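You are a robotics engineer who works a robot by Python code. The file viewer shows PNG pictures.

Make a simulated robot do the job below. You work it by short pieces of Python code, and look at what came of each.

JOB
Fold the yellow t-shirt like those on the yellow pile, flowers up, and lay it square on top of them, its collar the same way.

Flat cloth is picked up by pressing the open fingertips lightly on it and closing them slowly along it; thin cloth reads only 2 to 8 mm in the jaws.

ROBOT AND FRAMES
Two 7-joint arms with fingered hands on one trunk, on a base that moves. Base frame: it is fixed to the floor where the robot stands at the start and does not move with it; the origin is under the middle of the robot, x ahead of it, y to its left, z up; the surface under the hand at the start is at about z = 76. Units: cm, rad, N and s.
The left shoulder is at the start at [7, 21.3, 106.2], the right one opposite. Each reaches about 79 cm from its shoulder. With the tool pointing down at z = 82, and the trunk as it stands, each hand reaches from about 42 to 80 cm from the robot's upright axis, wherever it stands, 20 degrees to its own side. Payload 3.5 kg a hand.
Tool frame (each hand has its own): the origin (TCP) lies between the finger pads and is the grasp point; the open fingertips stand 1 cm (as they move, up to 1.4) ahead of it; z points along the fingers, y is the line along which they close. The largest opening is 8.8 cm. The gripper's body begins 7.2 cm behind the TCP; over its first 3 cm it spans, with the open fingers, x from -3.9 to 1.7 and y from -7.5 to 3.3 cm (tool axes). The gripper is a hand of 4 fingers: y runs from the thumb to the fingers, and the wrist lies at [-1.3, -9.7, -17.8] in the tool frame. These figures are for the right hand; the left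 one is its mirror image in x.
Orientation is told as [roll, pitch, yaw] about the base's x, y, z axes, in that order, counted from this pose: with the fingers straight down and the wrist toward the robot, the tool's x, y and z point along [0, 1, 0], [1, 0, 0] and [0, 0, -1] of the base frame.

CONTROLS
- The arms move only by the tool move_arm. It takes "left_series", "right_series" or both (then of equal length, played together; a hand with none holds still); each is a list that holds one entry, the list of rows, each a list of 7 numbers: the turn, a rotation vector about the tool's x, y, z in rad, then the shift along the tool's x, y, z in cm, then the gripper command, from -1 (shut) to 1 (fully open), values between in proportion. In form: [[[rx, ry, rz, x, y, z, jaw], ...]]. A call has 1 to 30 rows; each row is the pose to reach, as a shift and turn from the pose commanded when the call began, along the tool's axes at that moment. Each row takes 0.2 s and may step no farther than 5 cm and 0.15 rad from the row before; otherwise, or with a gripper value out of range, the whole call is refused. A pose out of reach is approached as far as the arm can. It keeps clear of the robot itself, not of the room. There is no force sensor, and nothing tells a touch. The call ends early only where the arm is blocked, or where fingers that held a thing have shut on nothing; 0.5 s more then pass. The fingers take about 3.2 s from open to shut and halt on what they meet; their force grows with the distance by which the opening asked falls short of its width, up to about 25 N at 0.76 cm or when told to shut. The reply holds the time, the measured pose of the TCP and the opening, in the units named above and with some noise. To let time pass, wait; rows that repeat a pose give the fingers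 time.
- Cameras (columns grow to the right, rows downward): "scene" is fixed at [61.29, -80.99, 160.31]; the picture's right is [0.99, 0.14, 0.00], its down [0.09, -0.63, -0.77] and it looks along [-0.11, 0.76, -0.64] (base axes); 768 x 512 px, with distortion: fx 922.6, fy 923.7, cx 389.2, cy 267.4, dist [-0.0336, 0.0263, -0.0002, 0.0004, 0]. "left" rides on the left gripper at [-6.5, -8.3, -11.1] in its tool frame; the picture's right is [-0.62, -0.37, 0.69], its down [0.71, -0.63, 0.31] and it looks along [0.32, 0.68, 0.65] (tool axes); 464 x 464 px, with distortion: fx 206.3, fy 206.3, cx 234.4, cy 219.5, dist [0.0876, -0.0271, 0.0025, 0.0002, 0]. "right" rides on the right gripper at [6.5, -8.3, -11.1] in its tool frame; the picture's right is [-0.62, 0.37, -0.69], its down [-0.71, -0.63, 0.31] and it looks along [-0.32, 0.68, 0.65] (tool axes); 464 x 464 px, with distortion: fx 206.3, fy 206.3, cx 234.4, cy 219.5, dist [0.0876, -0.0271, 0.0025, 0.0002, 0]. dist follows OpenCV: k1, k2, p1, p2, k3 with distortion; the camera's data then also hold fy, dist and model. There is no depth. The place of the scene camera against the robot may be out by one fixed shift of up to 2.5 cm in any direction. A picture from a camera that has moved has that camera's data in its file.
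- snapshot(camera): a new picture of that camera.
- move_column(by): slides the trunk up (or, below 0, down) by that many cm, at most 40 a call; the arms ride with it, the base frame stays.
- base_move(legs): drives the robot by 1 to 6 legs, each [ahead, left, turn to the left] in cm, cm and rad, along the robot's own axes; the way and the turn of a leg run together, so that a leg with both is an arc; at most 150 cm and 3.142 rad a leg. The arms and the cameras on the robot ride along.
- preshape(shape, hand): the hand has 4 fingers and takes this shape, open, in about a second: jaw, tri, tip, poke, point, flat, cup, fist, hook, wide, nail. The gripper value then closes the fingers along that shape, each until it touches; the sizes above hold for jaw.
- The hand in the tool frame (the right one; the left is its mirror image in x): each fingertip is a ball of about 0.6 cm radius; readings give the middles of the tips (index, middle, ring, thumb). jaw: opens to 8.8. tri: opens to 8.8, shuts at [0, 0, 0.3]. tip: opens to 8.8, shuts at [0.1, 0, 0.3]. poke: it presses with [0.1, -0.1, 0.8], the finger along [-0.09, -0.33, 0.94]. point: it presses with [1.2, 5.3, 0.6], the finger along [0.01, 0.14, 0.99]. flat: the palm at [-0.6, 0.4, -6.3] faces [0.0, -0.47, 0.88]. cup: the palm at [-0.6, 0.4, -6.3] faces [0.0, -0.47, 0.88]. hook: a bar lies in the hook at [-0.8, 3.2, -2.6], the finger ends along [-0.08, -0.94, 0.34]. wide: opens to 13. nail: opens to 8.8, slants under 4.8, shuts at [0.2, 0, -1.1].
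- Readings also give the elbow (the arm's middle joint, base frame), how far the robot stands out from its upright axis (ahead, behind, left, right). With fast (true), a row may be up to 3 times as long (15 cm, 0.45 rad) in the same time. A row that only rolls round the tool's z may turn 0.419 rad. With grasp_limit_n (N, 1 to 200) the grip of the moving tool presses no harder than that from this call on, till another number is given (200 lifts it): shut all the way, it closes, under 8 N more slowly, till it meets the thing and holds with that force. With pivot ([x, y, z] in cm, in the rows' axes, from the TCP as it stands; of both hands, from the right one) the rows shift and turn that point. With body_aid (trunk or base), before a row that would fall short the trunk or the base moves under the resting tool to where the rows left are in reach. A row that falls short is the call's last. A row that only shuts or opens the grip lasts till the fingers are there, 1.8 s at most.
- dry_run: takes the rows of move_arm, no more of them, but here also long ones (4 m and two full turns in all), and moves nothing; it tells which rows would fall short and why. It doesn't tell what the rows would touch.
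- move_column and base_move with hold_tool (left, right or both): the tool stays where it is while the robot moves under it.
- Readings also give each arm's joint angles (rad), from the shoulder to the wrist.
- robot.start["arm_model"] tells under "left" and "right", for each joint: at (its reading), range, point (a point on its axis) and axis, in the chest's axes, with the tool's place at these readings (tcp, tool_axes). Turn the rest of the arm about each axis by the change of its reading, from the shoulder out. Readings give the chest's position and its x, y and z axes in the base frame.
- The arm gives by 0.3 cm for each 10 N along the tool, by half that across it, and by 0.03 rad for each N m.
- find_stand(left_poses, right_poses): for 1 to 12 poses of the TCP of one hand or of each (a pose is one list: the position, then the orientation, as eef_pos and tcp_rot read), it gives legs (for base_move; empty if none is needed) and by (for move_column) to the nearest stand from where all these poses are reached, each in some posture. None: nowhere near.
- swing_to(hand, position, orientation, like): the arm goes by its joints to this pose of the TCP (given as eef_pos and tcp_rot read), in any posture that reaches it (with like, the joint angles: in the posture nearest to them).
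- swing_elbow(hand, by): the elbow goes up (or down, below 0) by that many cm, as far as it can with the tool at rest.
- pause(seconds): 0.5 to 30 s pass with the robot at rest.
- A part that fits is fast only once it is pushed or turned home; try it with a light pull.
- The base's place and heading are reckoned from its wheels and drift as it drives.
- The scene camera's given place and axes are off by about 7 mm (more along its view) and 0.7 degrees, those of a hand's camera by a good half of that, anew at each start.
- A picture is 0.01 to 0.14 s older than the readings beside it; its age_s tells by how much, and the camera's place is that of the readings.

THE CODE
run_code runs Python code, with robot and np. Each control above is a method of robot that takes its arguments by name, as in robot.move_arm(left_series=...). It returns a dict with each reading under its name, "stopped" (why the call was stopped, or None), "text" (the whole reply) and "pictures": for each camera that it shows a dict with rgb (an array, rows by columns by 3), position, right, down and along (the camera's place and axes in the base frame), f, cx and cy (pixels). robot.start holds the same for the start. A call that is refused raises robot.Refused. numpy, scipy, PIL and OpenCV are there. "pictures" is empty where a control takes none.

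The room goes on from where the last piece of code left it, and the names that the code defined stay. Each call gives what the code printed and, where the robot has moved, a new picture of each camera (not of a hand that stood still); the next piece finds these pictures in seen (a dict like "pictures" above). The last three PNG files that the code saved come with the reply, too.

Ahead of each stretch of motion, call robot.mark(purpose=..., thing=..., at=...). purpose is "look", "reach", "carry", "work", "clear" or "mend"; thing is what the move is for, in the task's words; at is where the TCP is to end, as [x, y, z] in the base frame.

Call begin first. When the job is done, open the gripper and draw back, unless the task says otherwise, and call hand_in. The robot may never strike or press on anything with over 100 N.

Request:
begin()

```text
The code runs in /workdir/runs/start0.
t: 0.0
left_eef_pos: [44.78, 13.95, 99.69]
left_tcp_rot: [-0.005, -0.003, 0.007]
left_gripper_width: 8.76
left_shape: jaw
left_fingertips: [[-0.52, 4.88, 0.23], [0.9, 5.09, 0.33], [2.33, 4.95, 0.04], [0.03, -5.0, 0.11]]
left_joint angles: [2.646, 0.56, 0.995, 2.22, 1.089, -0.087, 0.014]
left_elbow: [20.88, 34.89, 128.53]
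right_eef_pos: [48.31, -28.63, 101.87]
right_tcp_rot: [0.005, 0.0, 0.002]
right_gripper_width: 8.76
right_shape: jaw
right_fingertips: [[0.51, 4.86, 0.18], [-0.88, 5.0, 0.27], [-2.36, 5.01, 0.05], [-0.07, -4.96, 0.14]]
right_joint angles: [2.819, -0.269, -0.684, 2.039, -0.723, -0.241, -0.035]
right_elbow: [18.3, -15.18, 132.89]
trunk travel left (down, up): [-62.5, 21.5]
robot x, y, heading: [-0.03, 0.06, 0.005]
stands out: [55.0, 26.0, 42.0, 34.0]
chest position: [0.27, 0.02, 106.17]
chest axes: [[1.0, 0.0, -0.0025], [0.0, 1.0, -0.0002], [0.0025, 0.0002, 1.0]]
at 0 s; pictures: scene, right, left
```

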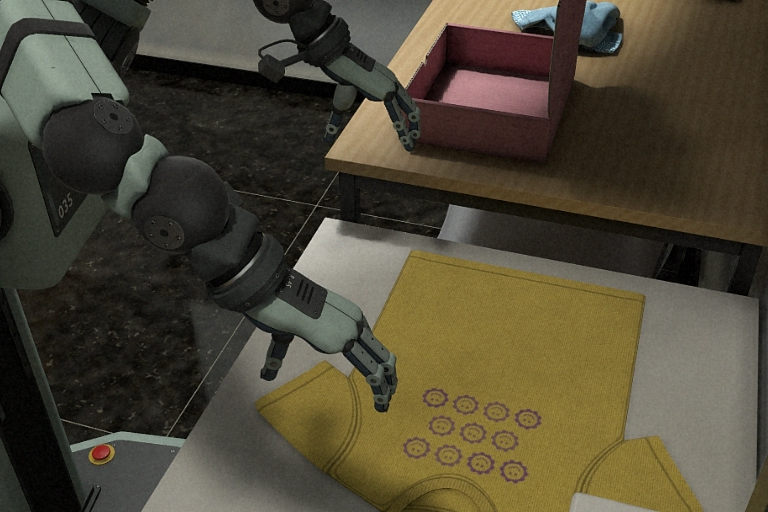

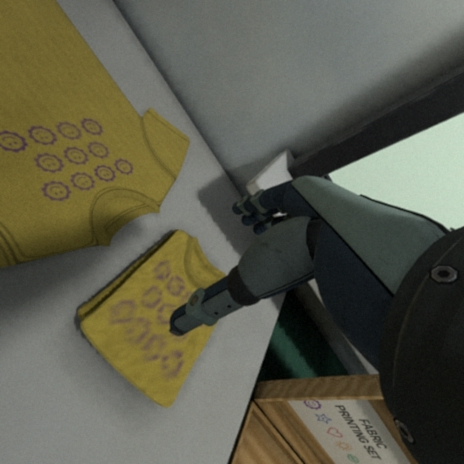

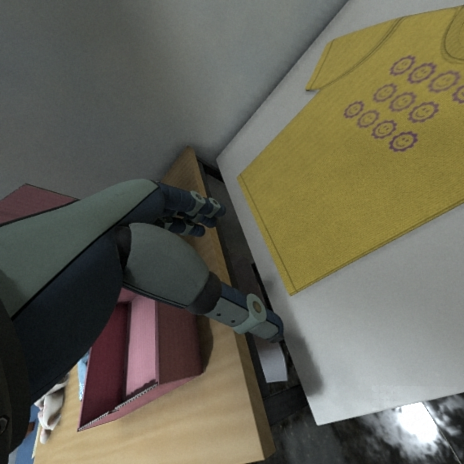

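```python
import cv2, numpy as np
from PIL import Image
S=robot.start
print(S.keys())
for k,p in S['pictures'].items():
    print(k,{a:(b if a!='rgb' else b.shape) for a,b in p.items()})
print(S['arm_model'])
def cam(p):
    R=np.array([p['right'],p['down'],p['along']],float)
    K=np.array([[p['f'],0,p['cx']],[0,p.get('fy',p['f']),p['cy']],[0,0,1.]])
    d=np.array(p.get('dist',[0,0,0,0,0]),float)
    return R,np.array(p['position'],float),K,d
def proj(p,P):
    R,c,K,d=cam(p)
    X=(np.asarray(P,float).reshape(-1,3)-c)@R.T
    x=X[:,0]/X[:,2];y=X[:,1]/X[:,2]
    r2=x*x+y*y
    k=1+d[0]*r2+d[1]*r2**2+d[4]*r2**3
    xd=x*k+2*d[2]*x*y+d[3]*(r2+2*x*x); yd=y*k+d[2]*(r2+2*y*y)+2*d[3]*x*y
    u=np.stack([K[0,0]*xd+K[0,2],K[1,1]*yd+K[1,2]],1)
    u[(X[:,2]<=0)|(r2>3.2)]=-1000
    return u
def ray(p,uv):
    R,c,K,d=cam(p)
    q=cv2.undistortPointsIter(np.array(uv,float).reshape(-1,1,2),K,d,None,None,(3,100,1e-9)).reshape(-1,2)
    D=np.c_[q,np.ones(len(q))]@R
    return c,D/np.linalg.norm(D,axis=1)[:,None]
def hit(p,uv,z):
    c,D=ray(p,uv)
    return c+D*((z-c[2])/D[:,2])[:,None]
def ortho(p,z,x0=20,x1=110,y0=-90,y1=30,s=8,grid=True):
    # picture up = +x, left = +y
    W=int((y1-y0)*s);H=int((x1-x0)*s)
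    yy=y1-(np.arange(W)+.5)/s; xx=x1-(np.arange(H)+.5)/s
    Y,X=np.meshgrid(yy,xx)
    u=proj(p,np.stack([X,Y,np.full_like(X,z)],-1)).reshape(H,W,2).astype(np.float32)
    im=cv2.remap(np.ascontiguousarray(p['rgb']),u[...,0],u[...,1],cv2.INTER_CUBIC)
    if grid:
        ov=im.copy()
        for x in range(int(np.ceil(x0/10))*10,int(x1)+1,10):
            r=int((x1-x)*s);cv2.line(ov,(0,r),(W,r),(0,255,255),1);cv2.putText(im,str(x),(2,r-2),0,.4,(255,255,255),1);cv2.putText(ov,str(x),(2,r-2),0,.4,(255,255,255),1)
        for y in range(int(np.ceil(y0/10))*10,int(y1)+1,10):
            c=int((y1-y)*s);cv2.line(ov,(c,0),(c,H),(0,255,255),1);cv2.putText(im,str(y),(c+2,12),0,.4,(255,255,255),1);cv2.putText(ov,str(y),(c+2,12),0,.4,(255,255,255),1)
        im=cv2.addWeighted(im,.7,ov,.3,0)
    return im
def save(n,im): Image.fromarray(im).save(n)
P0=S['pictures']
for k in P0: save(f'o_{k}.png',ortho(P0[k],76))
```

```text
dict_keys(['stopped', 'text', 't', 'left_eef_pos', 'left_tcp_rot', 'left_gripper_width', 'left_shape', 'left_fingertips', 'left_joint angles', 'left_elbow', 'right_eef_pos', 'right_tcp_rot', 'right_gripper_width', 'right_shape', 'right_fingertips', 'right_joint angles', 'right_elbow', 'trunk travel left (down, up)', 'robot x, y, heading', 'stands out', 'chest position', 'chest axes', 'pictures', 'arm_model'])
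scene {'position': array([ 61.29, -80.99, 160.31]), 'right': array([0.9895, 0.1449, 0.    ]), 'down': array([ 0.0921, -0.6293, -0.7717]), 'along': array([-0.1118,  0.7636, -0.636 ]), 'f': 922.6, 'cx': 389.2, 'cy': 267.4, 'fy': 923.7, 'dist': array([-0.0336,  0.0263, -0.0002,  0.0004,  0.    ]), 'model': 'radial', 'age_s': 0.046, 'rgb': (512, 768, 3)}
right {'position': array([ 39.99, -22.2 , 112.99]), 'right': array([ 0.3697, -0.624 ,  0.6884]), 'down': array([-0.6283, -0.7137, -0.3096]), 'along': array([ 0.6845, -0.3181, -0.656 ]), 'f': 206.3, 'cx': 234.4, 'cy': 219.5, 'fy': 206.3, 'dist': array([ 0.0876, -0.0271,  0.0025,  0.0002,  0.    ]), 'model': 'radial', 'age_s': 0.043, 'rgb': (464, 464, 3)}
left {'position': array([ 36.43,   7.42, 110.76]), 'right': array([-0.3621, -0.6257, -0.691 ]), 'down': array([-0.6333,  0.7091, -0.3102]), 'along': array([ 0.684 ,  0.3253, -0.6529]), 'f': 206.3, 'cx': 234.4, 'cy': 219.5, 'fy': 206.3, 'dist': array([ 0.0876, -0.0271,  0.0025,  0.0002,  0.    ]), 'model': 'radial', 'age_s': 0.027, 'rgb': (464, 464, 3)}
{'left': {'at': [2.64627, 0.56043, 0.99466, 2.21988, 1.08996, -0.08727, 0.01449], 'range': [[-1.15192, 2.96706], [-0.40143, 2.56563], [-2.56563, 2.56563], [0.03491, 2.51327], [-1.46608, 1.46608], [-2.00713, 2.00713], [-3.00197, 3.00197]], 'point': [[6.73, 14.52, 0.04], [6.73, 21.27, 0.04], [10.28, 25.98, 6.64], [20.55, 34.9, 22.45], [29.51, 15.23, 16.79], [34.4, 15.22, 11.46], [37.75, 15.21, 7.1]], 'axis': [[0.0, -1.0, -0.0002], [-0.881, -0.0001, 0.4731], [-0.4007, -0.5315, -0.7463], [0.6018, 0.4615, -0.6518], [0.7368, -0.0059, 0.6761], [-0.0052, -1.0, -0.0032], [-0.6093, 0.0006, 0.7929]], 'slides': [False, False, False, False, False, False, False], 'tcp': [44.27, 13.92, -6.22], 'tool_axes': [[-0.0064, 1.0, -0.0057], [0.9999, 0.0064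, 0.0094], [0.0094, -0.0056, -0.9999]]}, 'right': {'at': [2.81836, -0.26808, -0.68365, 2.03785, -0.72309, -0.24173, -0.03543], 'range': [[-1.15192, 2.96706], [-0.40143, 2.56563], [-2.56563, 2.56563], [0.03491, 2.51327], [-1.46608, 1.46608], [-2.00713, 2.00713], [-3.00197, 3.00197]], 'point': [[6.73, -14.56, 0.03], [6.73, -21.31, 0.03], [9.42, -18.96, 8.13], [17.98, -15.25, 26.79], [32.36, -30.06, 18.21], [38.0, -30.07, 13.68], [41.33, -30.04, 9.31]], 'axis': [[0.0, -1.0, -0.0002], [0.949, 0.0001, -0.3153], [0.304, 0.2648, 0.9151], [0.5347, 0.7476, -0.394], [-0.6264, 0.0377, -0.7786], [-0.0256, -0.9993, -0.0279], [0.6065, 0.0067, -0.7951]], 'slides': [False, False, False, False, False, False, False], 'tcp': [47.79, -28.68, -4.04], 'tool_axes': [[-0.0026, 1.0, 0.0064], [1.0, 0.0025, 0.0059], [0.0059, 0.0064, -1.0]]}}
at 0 s; pictures: o_scene.png, o_right.png, o_left.png
```

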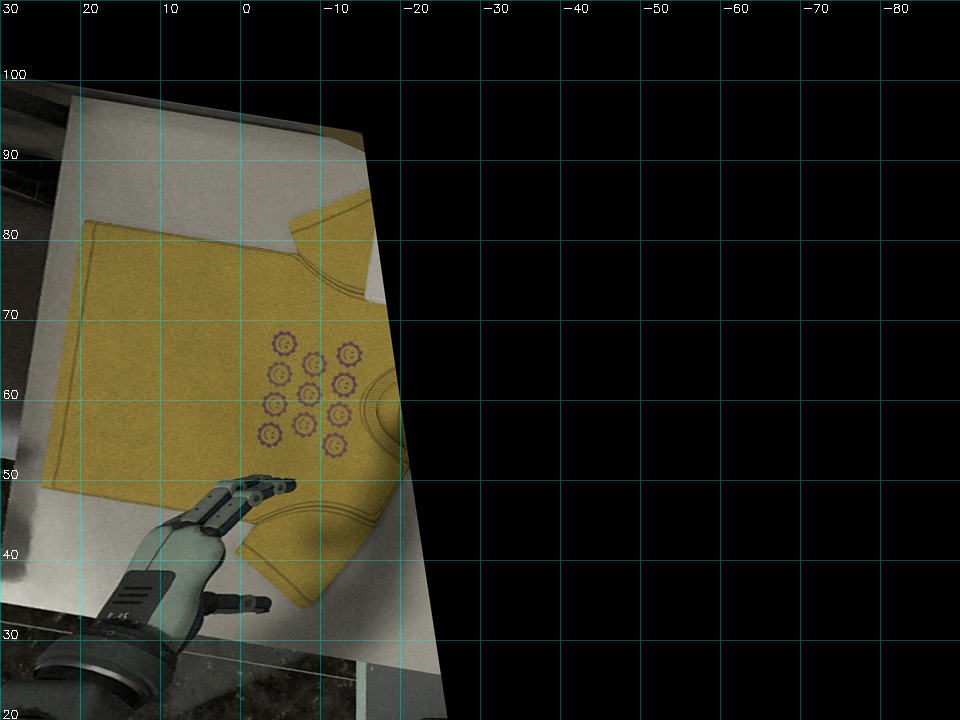

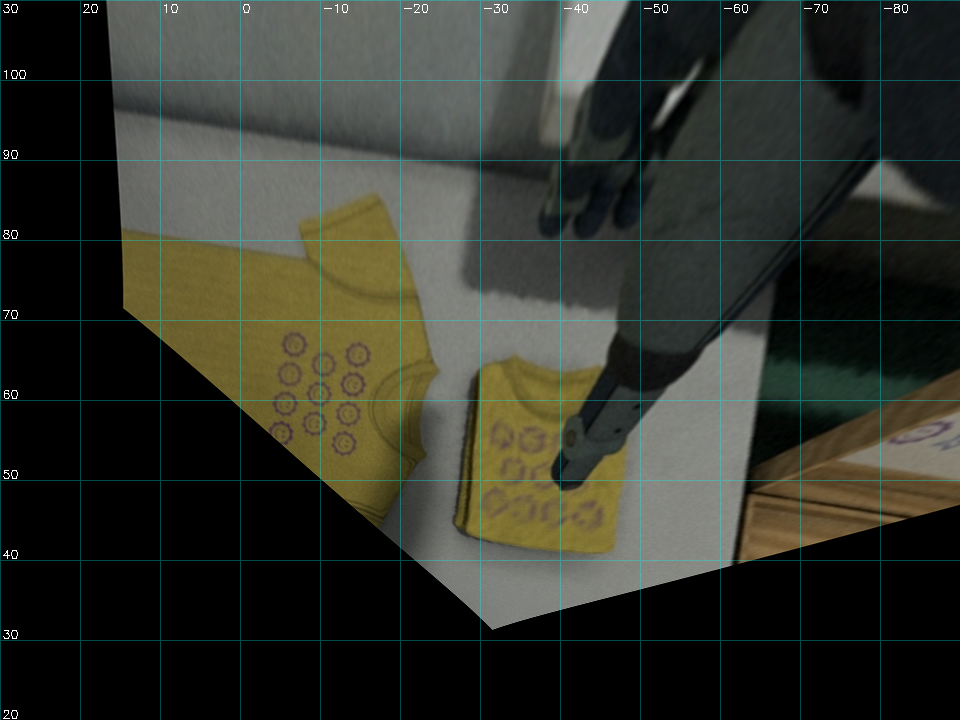

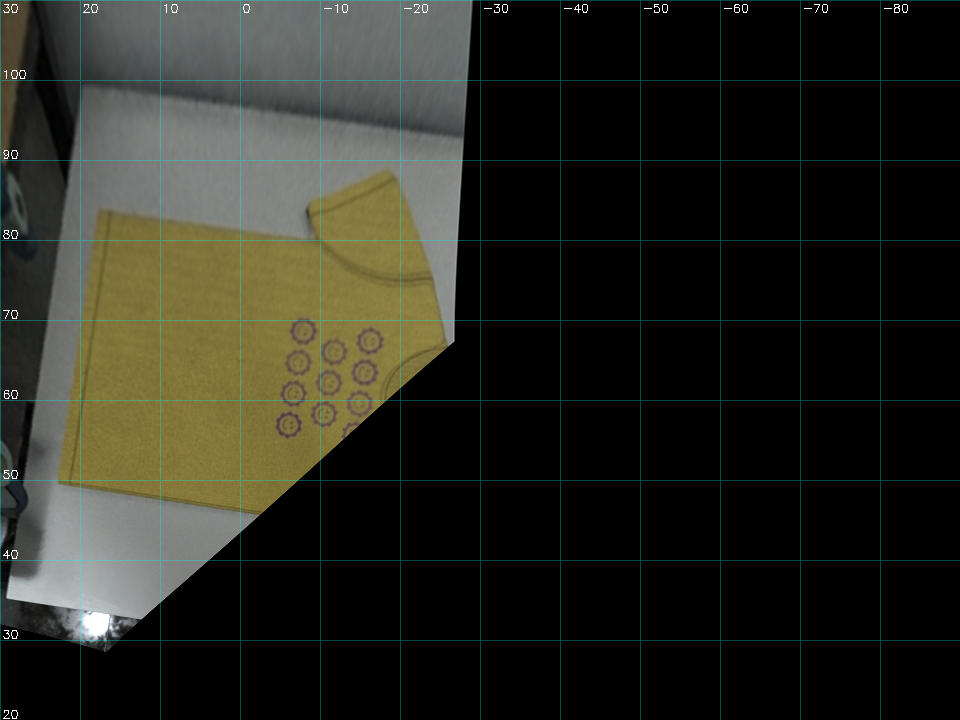

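```python
def avg(camname,n=6):
    ims=[]
    for i in range(n):
        r=robot.snapshot(camera=camname); p=r['pictures'][camname]; ims.append(p['rgb'].astype(float))
    p=dict(p); p['rgb']=np.clip(np.mean(ims,0),0,255).astype(np.uint8); return p
A={k:avg(k) for k in ['scene','left','right']}
def zoom(p,x0,y0,x1,y1,s,gain=1):
    im=cv2.resize(np.ascontiguousarray(p['rgb'][y0:y1,x0:x1]),None,fx=s,fy=s,interpolation=cv2.INTER_CUBIC)
    return np.clip(im*float(gain),0,255).astype(np.uint8)
save('z1.png',zoom(A['right'],60,200,260,420,5,1.5))
save('z2.png',zoom(A['right'],0,0,464,464,2.2,1.4))
save('z3.png',zoom(A['scene'],0,0,768,512,1.7,1.3))
```

```text
at 0 s; pictures: z1.png, z2.png, z3.png
```

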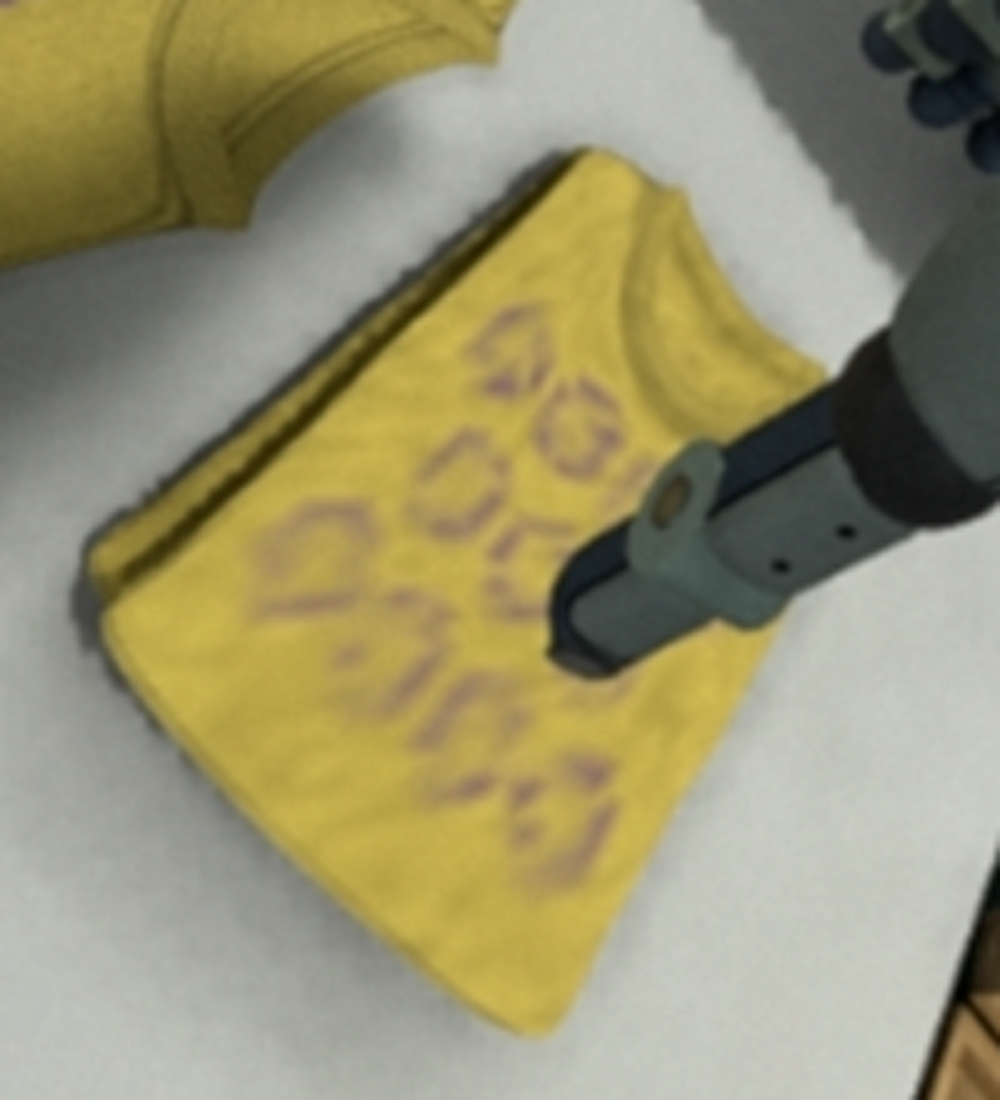

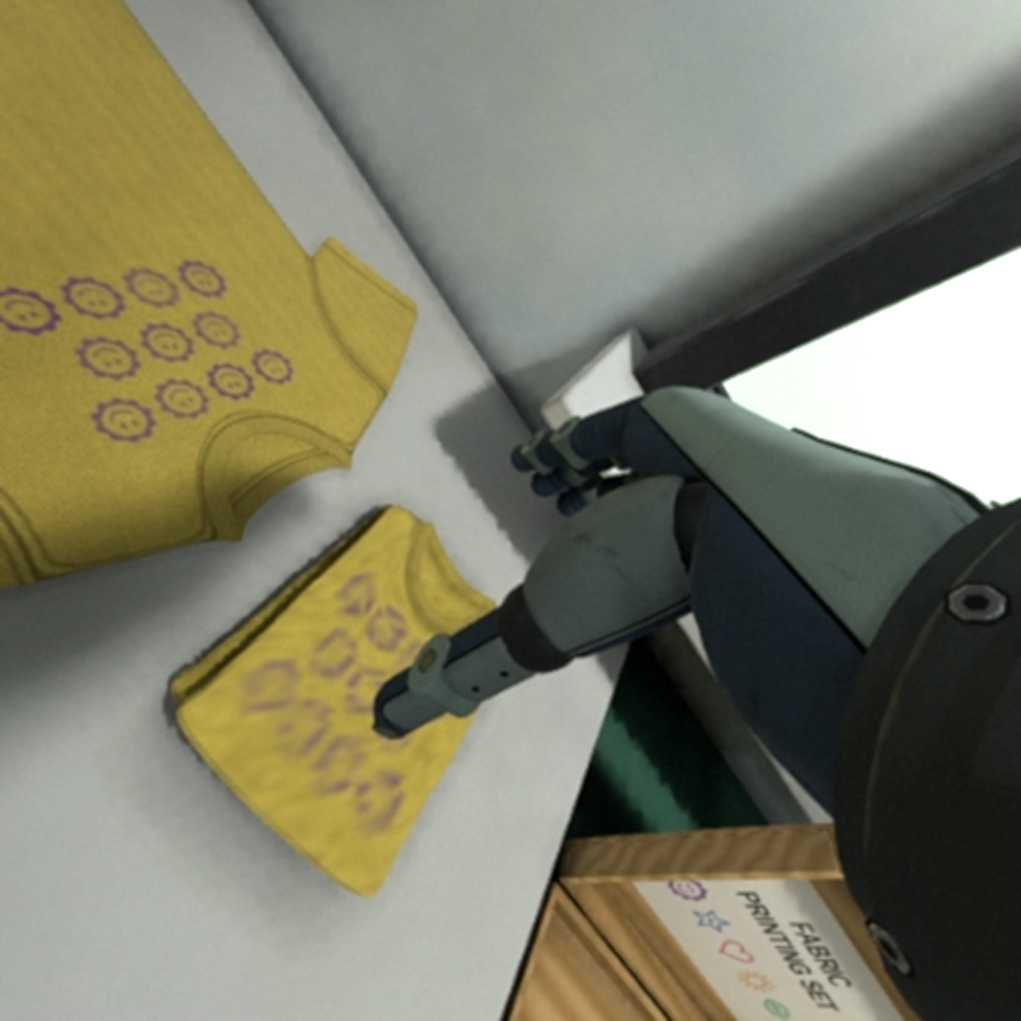

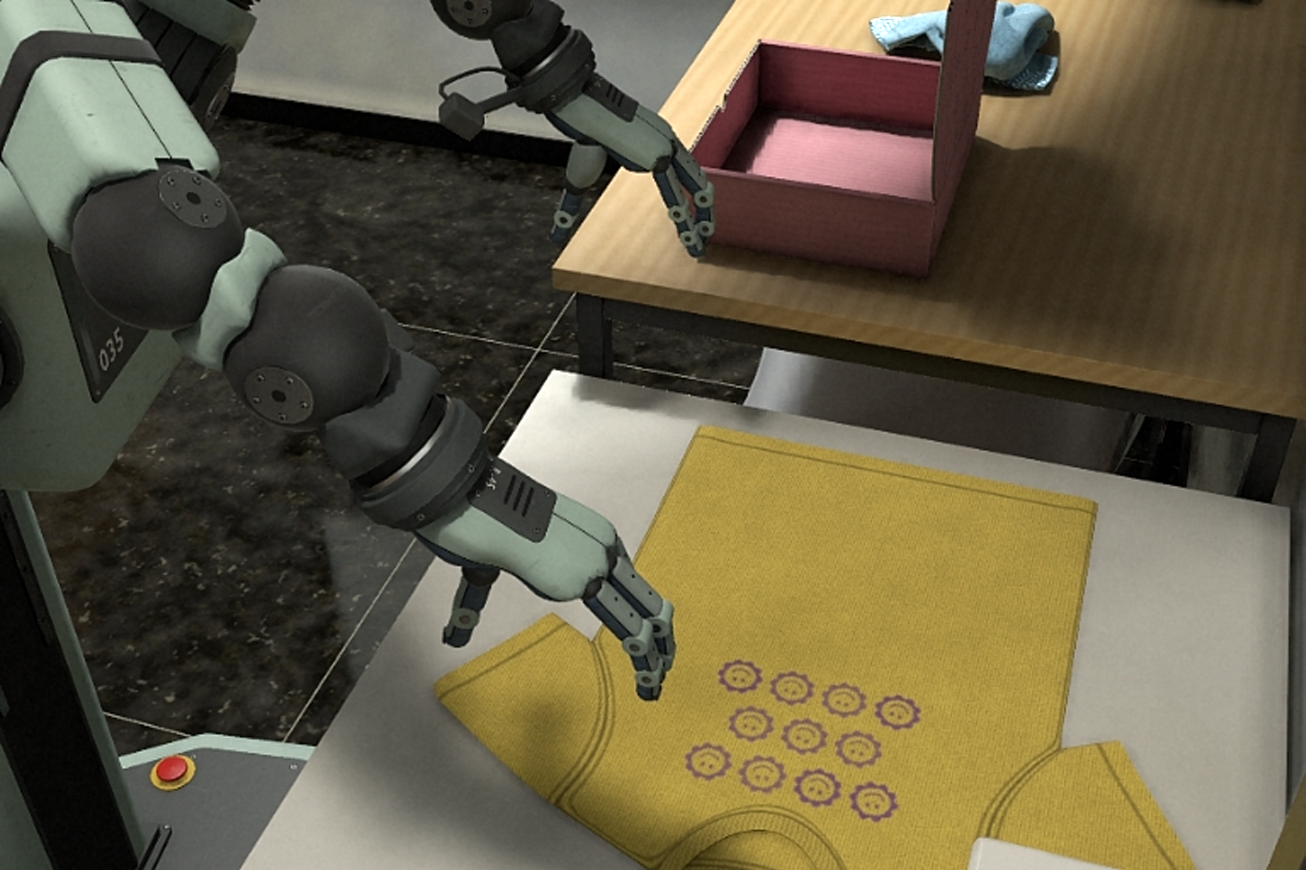

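```python
save('z1.png',zoom(A['scene'],240,340,520,512,4,1.4))
save('z2.png',zoom(A['left'],230,0,464,310,3.5,1.4))
save('z3.png',zoom(A['scene'],520,270,768,512,4,1.4))
```

```text
at 0 s; pictures: z1.png, z2.png, z3.png
```

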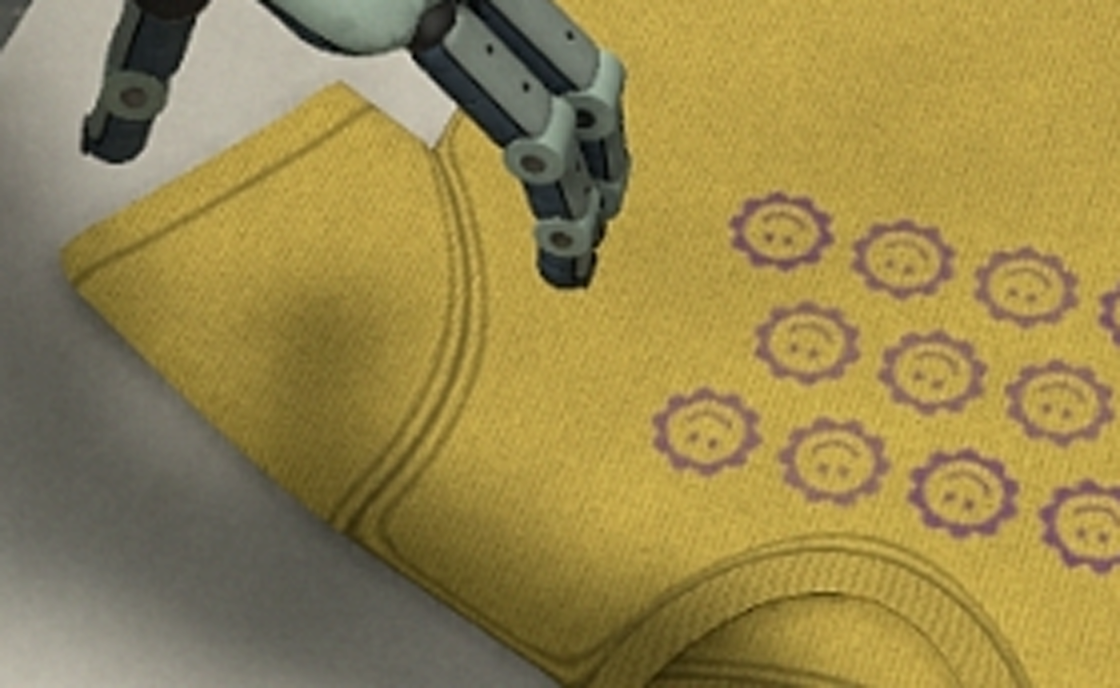

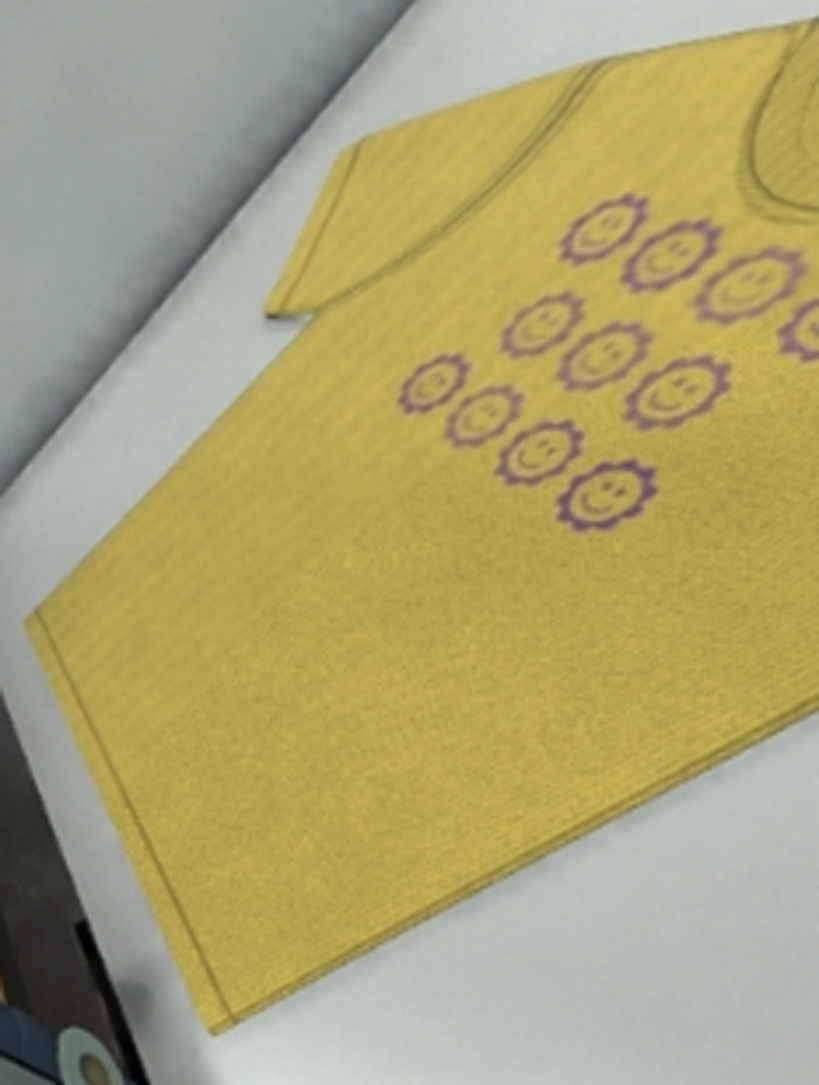

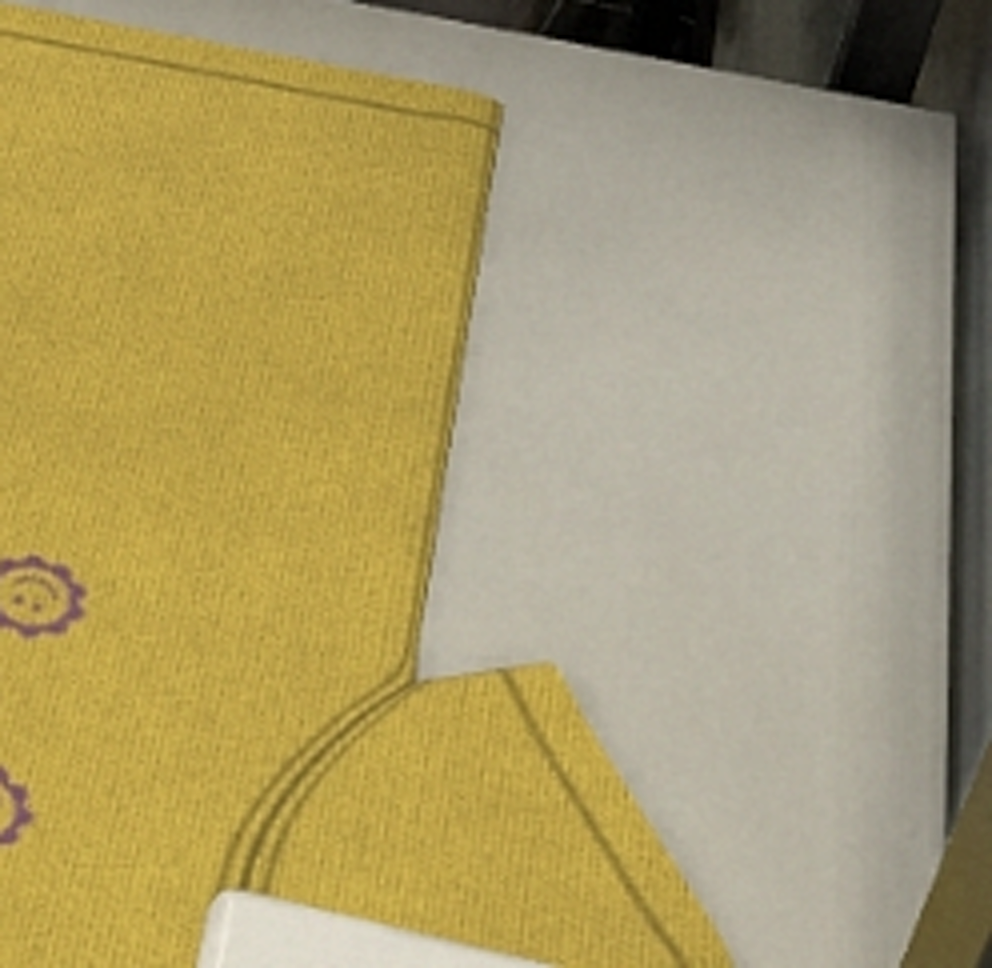

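```python
from scipy import ndimage as ndi
def flowers(p,z=76.5,x0=45,x1=75,y0=-22,y1=4,s=20):
    im=ortho(p,z,x0,x1,y0,y1,s,False).astype(float)
    m=(im[...,2]/(im[...,1]+1e-3)>0.62)&(im[...,0]>im[...,1]*1.12)
    m=ndi.binary_fill_holes(ndi.binary_closing(m,iterations=2))
    m=ndi.binary_opening(m,iterations=8)
    l,n=ndi.label(m); out=[]
    for i in range(1,n+1):
        a=(l==i).sum()/s/s
        if 4<a<10:
            r,c=ndi.center_of_mass(l==i); out.append([x1-(r+.5)/s,y1-(c+.5)/s,z,a])
    return np.array(out)
np.set_printoptions(precision=2,suppress=True,linewidth=150)
for k in A:
    f=flowers(A[k]); print(k); print(np.c_[f,proj(A[k],f[:,:3])])
save('z1.png',zoom(A['right'],210,130,330,250,8,1.3))
save('z2.png',ortho(A['right'],77,35,92,-56,2,16))
save('z3.png',ortho(A['scene'],77,28,92,-26,32,16))
```

```text
scene
[[ 66.99  -6.01  76.5    8.2  527.5  418.55]
 [ 65.64 -14.06  76.5    8.04 513.3  471.02]
 [ 64.42  -9.72  76.5    7.71 504.41 440.13]
 [ 63.2   -5.4   76.5    7.72 496.   411.31]
 [ 61.89 -13.42  76.5    8.   480.47 462.76]
 [ 60.68  -9.11  76.5    7.7  472.71 432.61]
 [ 59.45  -4.8   76.5    7.85 465.33 404.22]
 [ 58.13 -12.82  76.5    7.62 448.01 454.88]
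 [ 56.91  -8.52  76.5    7.68 441.3  425.25]
 [ 55.68  -4.21  76.5    8.22 434.89 397.33]
 [ 54.36 -12.26  76.5    7.78 416.06 447.36]]
left
[[ 68.1   -7.71  76.5    9.5  353.18 109.31]
 [ 66.9  -15.91  76.5    9.43 401.68  65.29]
 [ 65.56 -11.47  76.5    8.9  384.05  92.64]
 [ 64.27  -7.11  76.5    8.82 367.22 118.51]
 [ 63.06 -15.26  76.5    9.23 420.79  72.75]
 [ 61.75 -10.87  76.5    8.72 401.66 101.51]
 [ 60.44  -6.51  76.5    8.7  383.37 128.99]
 [ 59.21 -14.66  76.5    8.62 443.31  81.21]
 [ 57.92 -10.28  76.5    8.5  422.47 111.71]
 [ 56.6   -5.9   76.5    8.87 402.27 141.11]]
right
[[ 66.55  -7.03  76.5    8.11  91.66 126.34]
 [ 65.28 -14.84  76.5    8.13 123.71 166.15]
 [ 64.08 -10.63  76.5    7.4   98.11 149.43]
 [ 62.89  -6.46  76.5    7.33  68.96 130.36]
 [ 61.65 -14.25  76.5    7.94 104.89 172.87]
 [ 60.47 -10.06  76.5    7.49  75.93 155.25]
 [ 59.27  -5.88  76.5    7.55  42.29 135.  ]
 [ 57.99 -13.68  76.5    7.32  82.65 180.91]
 [ 56.81  -9.51  76.5    7.33  49.32 162.44]
 [ 54.36 -13.15  76.5    7.43  56.47 190.59]]
at 0 s; pictures: z1.png, z2.png, z3.png
```

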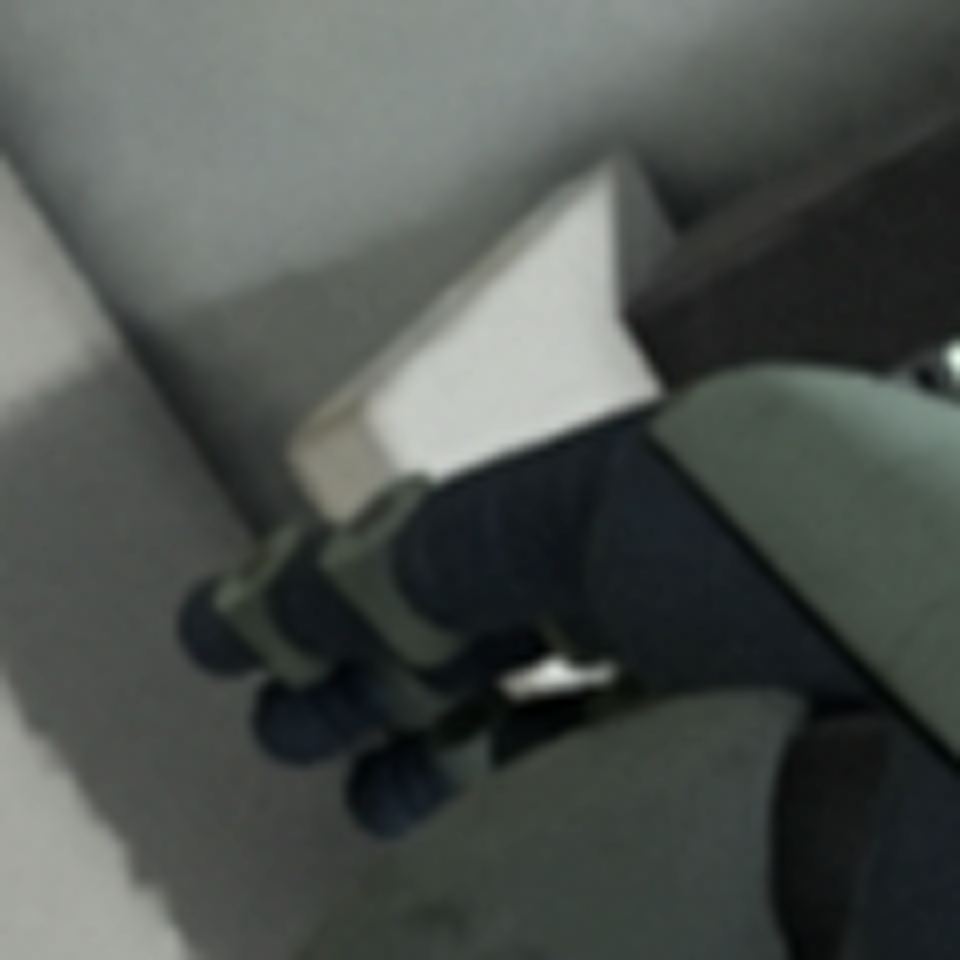

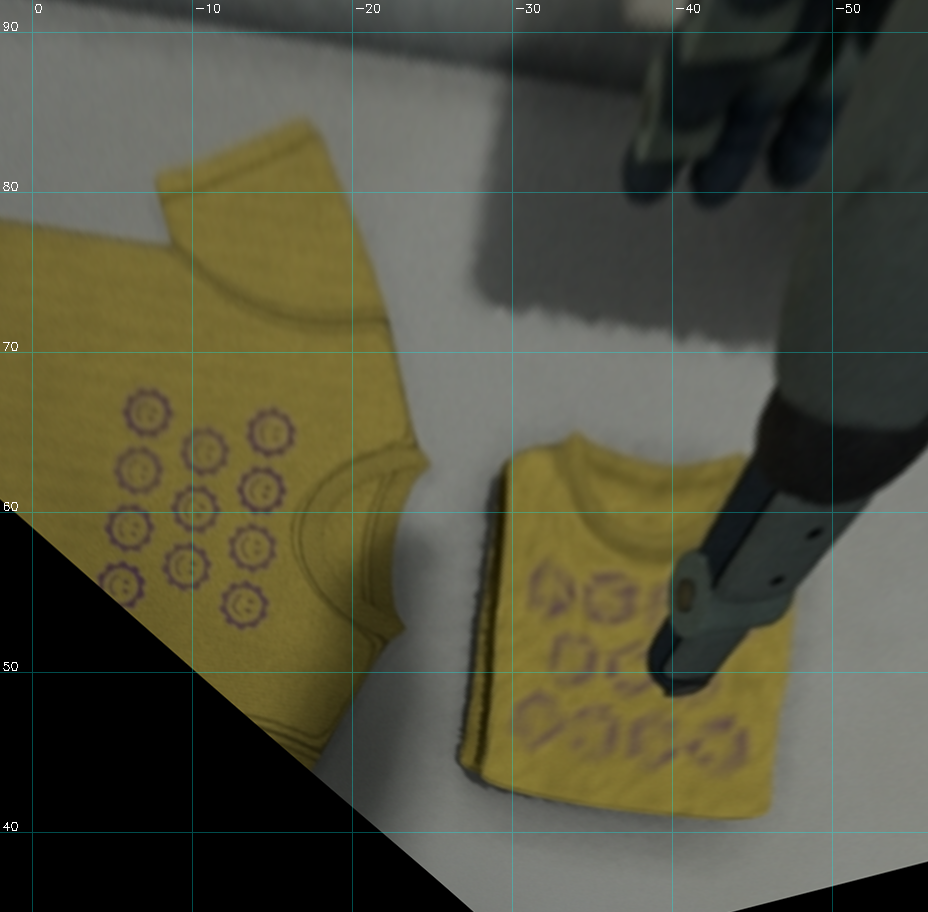

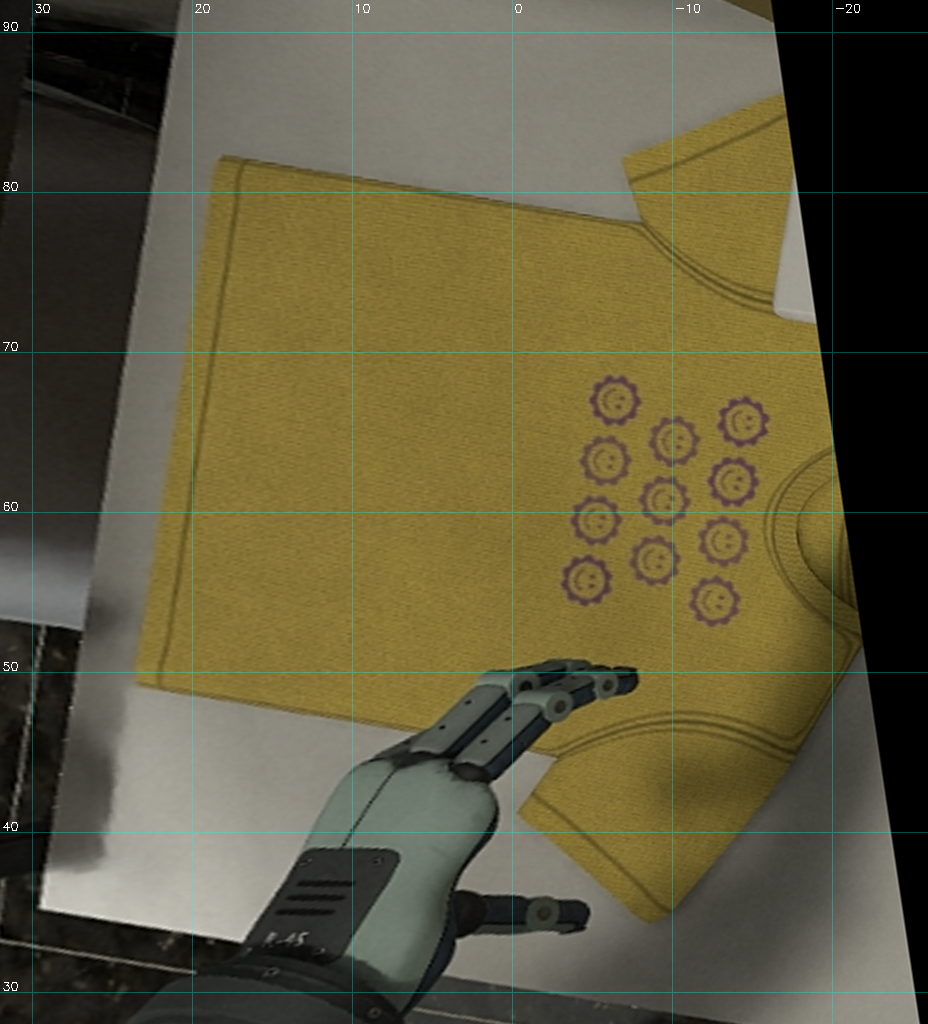

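```python
from scipy.spatial.transform import Rotation as Rot
from scipy.optimize import least_squares
R0=np.array([[0,1,0],[1,0,0],[0,0,-1.]]).T
def RM(rpy): return Rot.from_euler('xyz',rpy).as_matrix()@R0
def RPY(R): return Rot.from_matrix(R@R0.T).as_euler('xyz')
def tips(r,h): return np.array(r[h+'_eef_pos'])+np.array(r[h+'_fingertips'])@RM(r[h+'_tcp_rot']).T
def markim(p,P,box,s,gain=1.5):
    im=zoom(p,*box,s,gain).copy()
    for u in proj(p,P): cv2.circle(im,(int((u[0]-box[0]+.5)*s),int((u[1]-box[1]+.5)*s)),3,(255,0,0),-1)
    return im
T=np.r_[tips(S,'left'),tips(S,'right')]
print(proj(A['scene'],T)); print(proj(A['left'],T[:4])); print(proj(A['right'],T[4:]))
save('z1.png',np.vstack([markim(A['scene'],T,(290,90,450,170),6,2),markim(A['scene'],T,(250,340,410,420),6,2)]))
save('z2.png',markim(A['left'],T[:4],(160,130,340,440),4))
save('z3.png',markim(A['right'],T[4:],(130,90,290,350),4))
```

```text
[[407.16 155.68]
 [410.27 150.33]
 [410.57 142.14]
 [328.08 146.69]
 [384.83 399.08]
 [384.06 412.24]
 [381.54 423.93]
 [270.8  391.51]]
[[225.68 212.81]
 [216.36 222.94]
 [205.36 233.92]
 [278.5  327.65]]
[[243.22 213.13]
 [252.25 223.51]
 [263.52 234.01]
 [190.32 328.12]]
at 0 s; pictures: z1.png, z2.png, z3.png
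```

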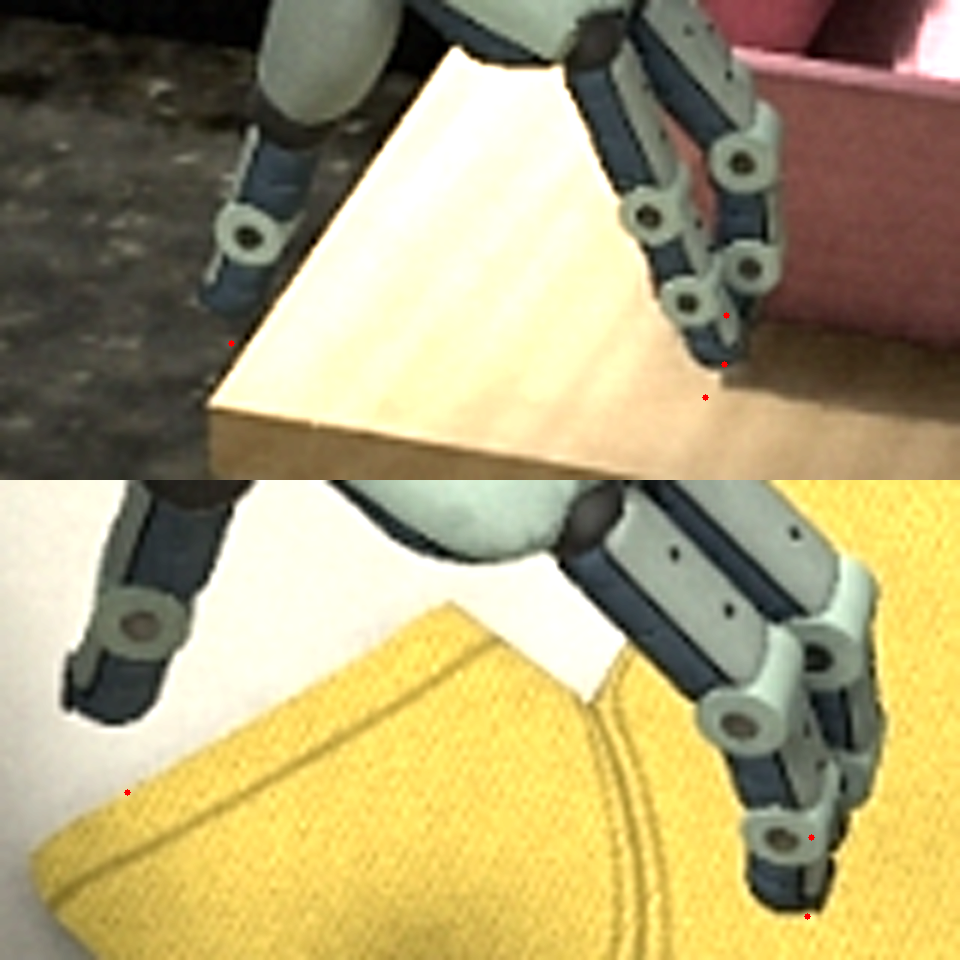

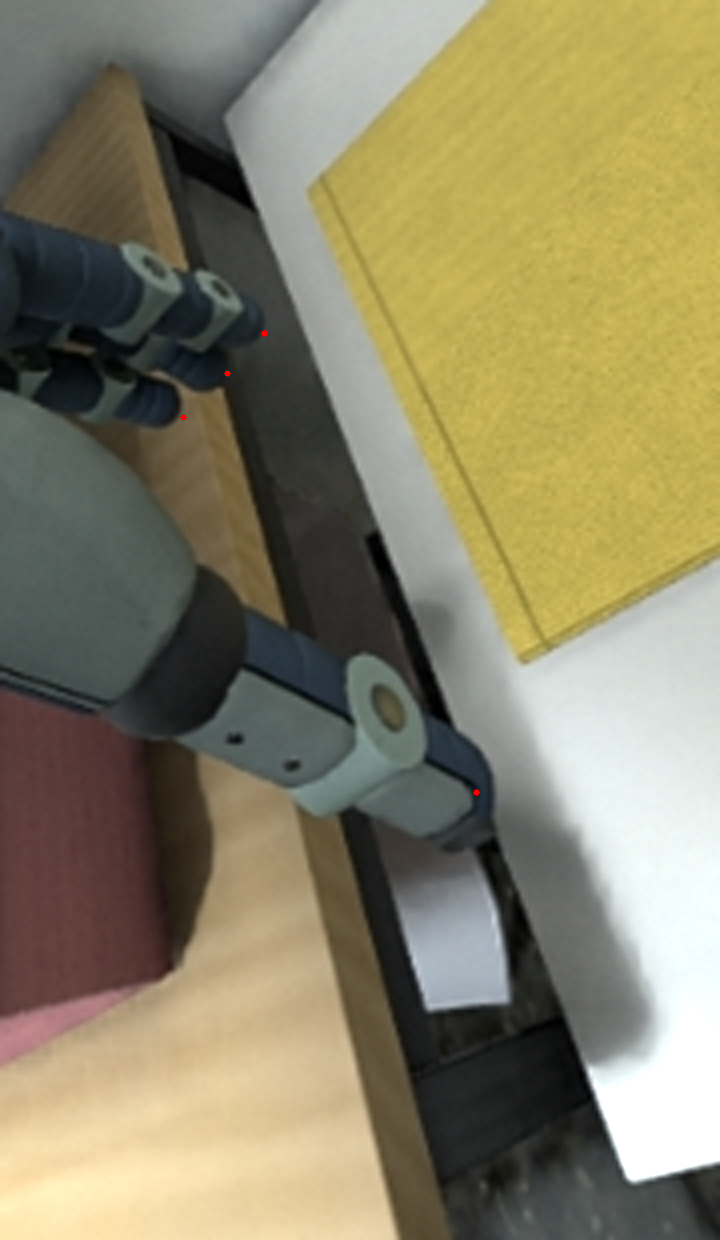

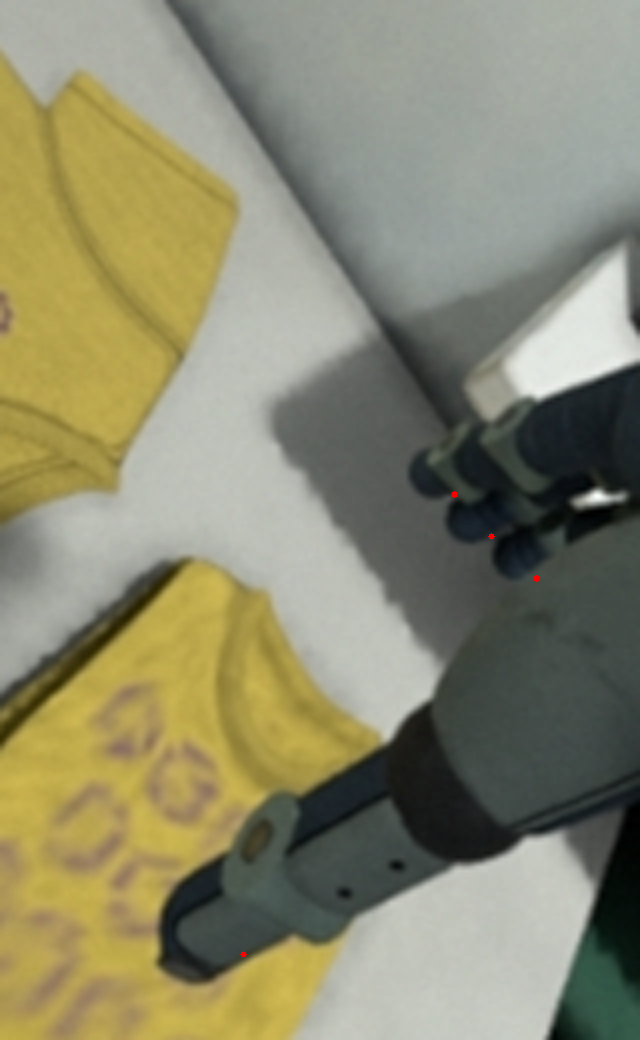

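```python
fs,fl,fr=[flowers(A[k]) for k in ['scene','left','right']]
pts={};obs=[]  # obs: (picture, camname, reading, pointname, uv, sigma)
for i,f in enumerate(fs): pts[f'f{i}']=(f[:3].copy(),'cloth')
def addflowers(k,p,rd,ff,off):
    for f in ff:
        i=np.argmin(np.linalg.norm(fs[:,:2]+off-f[:2],axis=1)); obs.append((p,k,rd,f'f{i}',proj(p,f[:3])[0],0.4))
addflowers('scene',A['scene'],S,fs,0);addflowers('left',A['left'],S,fl,np.array([1,-1.7]));addflowers('right',A['right'],S,fr,np.array([-.2,-1]))
def ob(k,name,uv,kind='free',sg=0.8,p=None,rd=None):
    p=p or A[k]
    if name not in pts: pts[name]=(hit(p,[uv],76.5 if kind!='free' else 90)[0],kind)
    obs.append((p,k,rd or S,name,np.array(uv,float),sg))
Z=lambda u,v,x0,y0,s:(x0+u/s-.5,y0+v/s-.5)
ob('scene','hemF',Z(502,101,520,270,4),'cloth');ob('left','hemF',Z(308,190,160,130,4),'cloth')
ob('scene','hemN',(411.0,249.5),'cloth',1.2);ob('left','hemN',Z(523,664,160,130,4),'cloth')
ob('scene','pitF',Z(417,681,520,270,4),'cloth');ob('left','pitF',Z(314,316,230,0,3.5),'cloth',1.2);ob('right','pitF',Z(47,110,130,90,4),'cloth')
ob('scene','cuffF2',Z(553,661,520,270,4),'free');ob('left','cuffF2',Z(264,314,230,0,3.5),'free');ob('right','cuffF2',Z(79,69,130,90,4),'free')
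ob('left','cuffF1',Z(341,150,230,0,3.5),'cloth',1.2);ob('right','cuffF1',Z(238,200,130,90,4),'cloth',1.2)
ob('left','shF',Z(602,60,230,0,3.5),'cloth',1.2);ob('right','shF',Z(182,355,130,90,4),'cloth',1.2)
ob('scene','tabFL',Z(955,115,520,270,4),'table');ob('left','tabFL',Z(224,120,160,130,4),'table')
ob('scene','tabNL',Z(553,369,0,0,1.7),'table');ob('left','tabNL',Z(627,1184,160,130,4),'table')
ob('scene','sill',Z(220,895,520,270,4),'free',3);ob('right','sill',Z(362,402,210,130,8),'free',1.5)
ob('scene','woodNR',Z(210,405,290,90,6),'free');ob('left','woodNR',(275,452),'free',3)
ob('scene','cuffN2',Z(449,122,250,340,6),'cloth');ob('scene','cuffN1',Z(28,378,250,340,6),'cloth');ob('scene','pitN',Z(588,224,250,340,6),'cloth');ob('scene','shN',Z(342,530,240,340,4),'cloth')
ob('right','neckF',Z(497,62,60,200,5),'cloth');ob('right','neckN',Z(248,229,60,200,5),'cloth')
tipobs=[('left','left',0,(220,210)),('left','left',1,(210.8,221.5)),('left','left',2,(199,230.3)),('left','left',3,(272.5,328.8)),
('right','right',0,(237.5,207.8)),('right','right',1,(247,219.3)),('right','right',2,(258.5,228.3)),('right','right',3,(180,320.8)),
('scene','left',3,(328.2,137.3)),('scene','left',0,(408.2,146.2)),('scene','right',3,(268.7,374.2)),('scene','right',2,(380.8,405.3))]
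def corr(p,c):
    q=dict(p);R=np.array([p['right'],p['down'],p['along']])
    q['position']=np.array(p['position'])+c[:3]@R
    R2=Rot.from_rotvec(c[3:6]).as_matrix()@R
    q['right'],q['down'],q['along']=R2; return q
CI={'scene':0,'left':1,'right':2}
def BA():
    names=list(pts)
    def res(x):
        C=x[:18].reshape(3,6);zt=x[18];to=x[19:22];P=x[22:].reshape(-1,3);r=[]
        for p,k,rd,n,uv,sg in obs: r+=list((proj(corr(p,C[CI[k]]),P[names.index(n)])[0]-uv)/sg)
        for k,h,i,uv in tipobs:
            o=to*np.array([-1 if h=='left' else 1,1,1])
            r+=list((proj(corr(A[k],C[CI[k]]),tips(S,h)[i]+RM(S[h+'_tcp_rot'])@o)[0]-uv)/(2.5 if k=='scene' else 3 if i==3 else 1.5))
        r+=list(C[0]/[1.5,1.5,1.5,.008,.008,.008])+list(C[1]/[.3,.3,.4,.006,.006,.006])+list(C[2]/[.3,.3,.4,.006,.006,.006])+list(to/.3)
        r.append((zt-76)/.7)
        for n,q in zip(names,P):
            if pts[n][1]=='cloth': r.append((q[2]-zt-.4)/(.1 if n[0]=='f' else .2))
            if pts[n][1]=='table': r.append((q[2]-zt)/.05)
        return np.array(r)
    x0=np.r_[np.zeros(18),76,0,0,0,np.concatenate([pts[n][0] for n in names])]
    s=least_squares(res,x0,loss='soft_l1',f_scale=2)
    cov=np.linalg.inv(s.jac.T@s.jac)
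    C=s.x[:18].reshape(3,6);print(np.c_[C[:,:3],np.degrees(C[:,3:])],'zt',s.x[18],'+-',cov[18,18]**.5,'tipoff',s.x[19:22],'cost',s.cost,len(s.fun))
    return C,s.x[18],dict(zip(names,s.x[22:].reshape(-1,3)))
C,zt,PT=BA()
for n in PT: print(n,PT[n])
```

```text
[[ 0.53  1.53  0.81 -0.2   0.26  0.06]
 [ 0.46 -0.02  0.34  0.18 -0.07 -0.82]
 [ 0.43  0.22 -0.15 -0.03 -0.26 -0.1 ]] zt 76.1206915155815 +- 0.3324476841506837 tipoff [ 0.22  0.04 -0.18] cost 14.127864359068298 188
f0 [66.93 -7.36 76.54]
f1 [ 65.64 -15.27  76.53]
f2 [ 64.43 -11.    76.52]
f3 [63.22 -6.77 76.54]
f4 [ 61.96 -14.66  76.52]
f5 [ 60.76 -10.41  76.52]
f6 [59.55 -6.18 76.53]
f7 [ 58.26 -14.07  76.52]
f8 [57.06 -9.84 76.52]
f9 [55.84 -5.58 76.51]
f10 [ 54.57 -13.53  76.53]
hemF [81.94 17.07 76.57]
hemN [49.19 22.29 76.52]
pitF [77.99 -8.87 76.41]
cuffF2 [81.82 -7.83 76.69]
cuffF1 [ 85.91 -17.73  76.49]
shF [ 72.96 -22.65  76.54]
tabFL [97.3  19.16 76.12]
tabNL [35.2  29.14 76.11]
sill [ 70.06 -31.34  94.53]
woodNR [35.77 28.21 87.22]
cuffN2 [41.42 -1.34 76.52]
cuffN1 [34.58 -9.61 76.52]
pitN [44.84 -3.8  76.52]
shN [ 45.03 -18.48  76.52]
neckF [ 63.74 -25.4   76.52]
neckN [ 53.13 -23.85  76.52]
at 0 s; pictures: none, as the robot has not moved
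```

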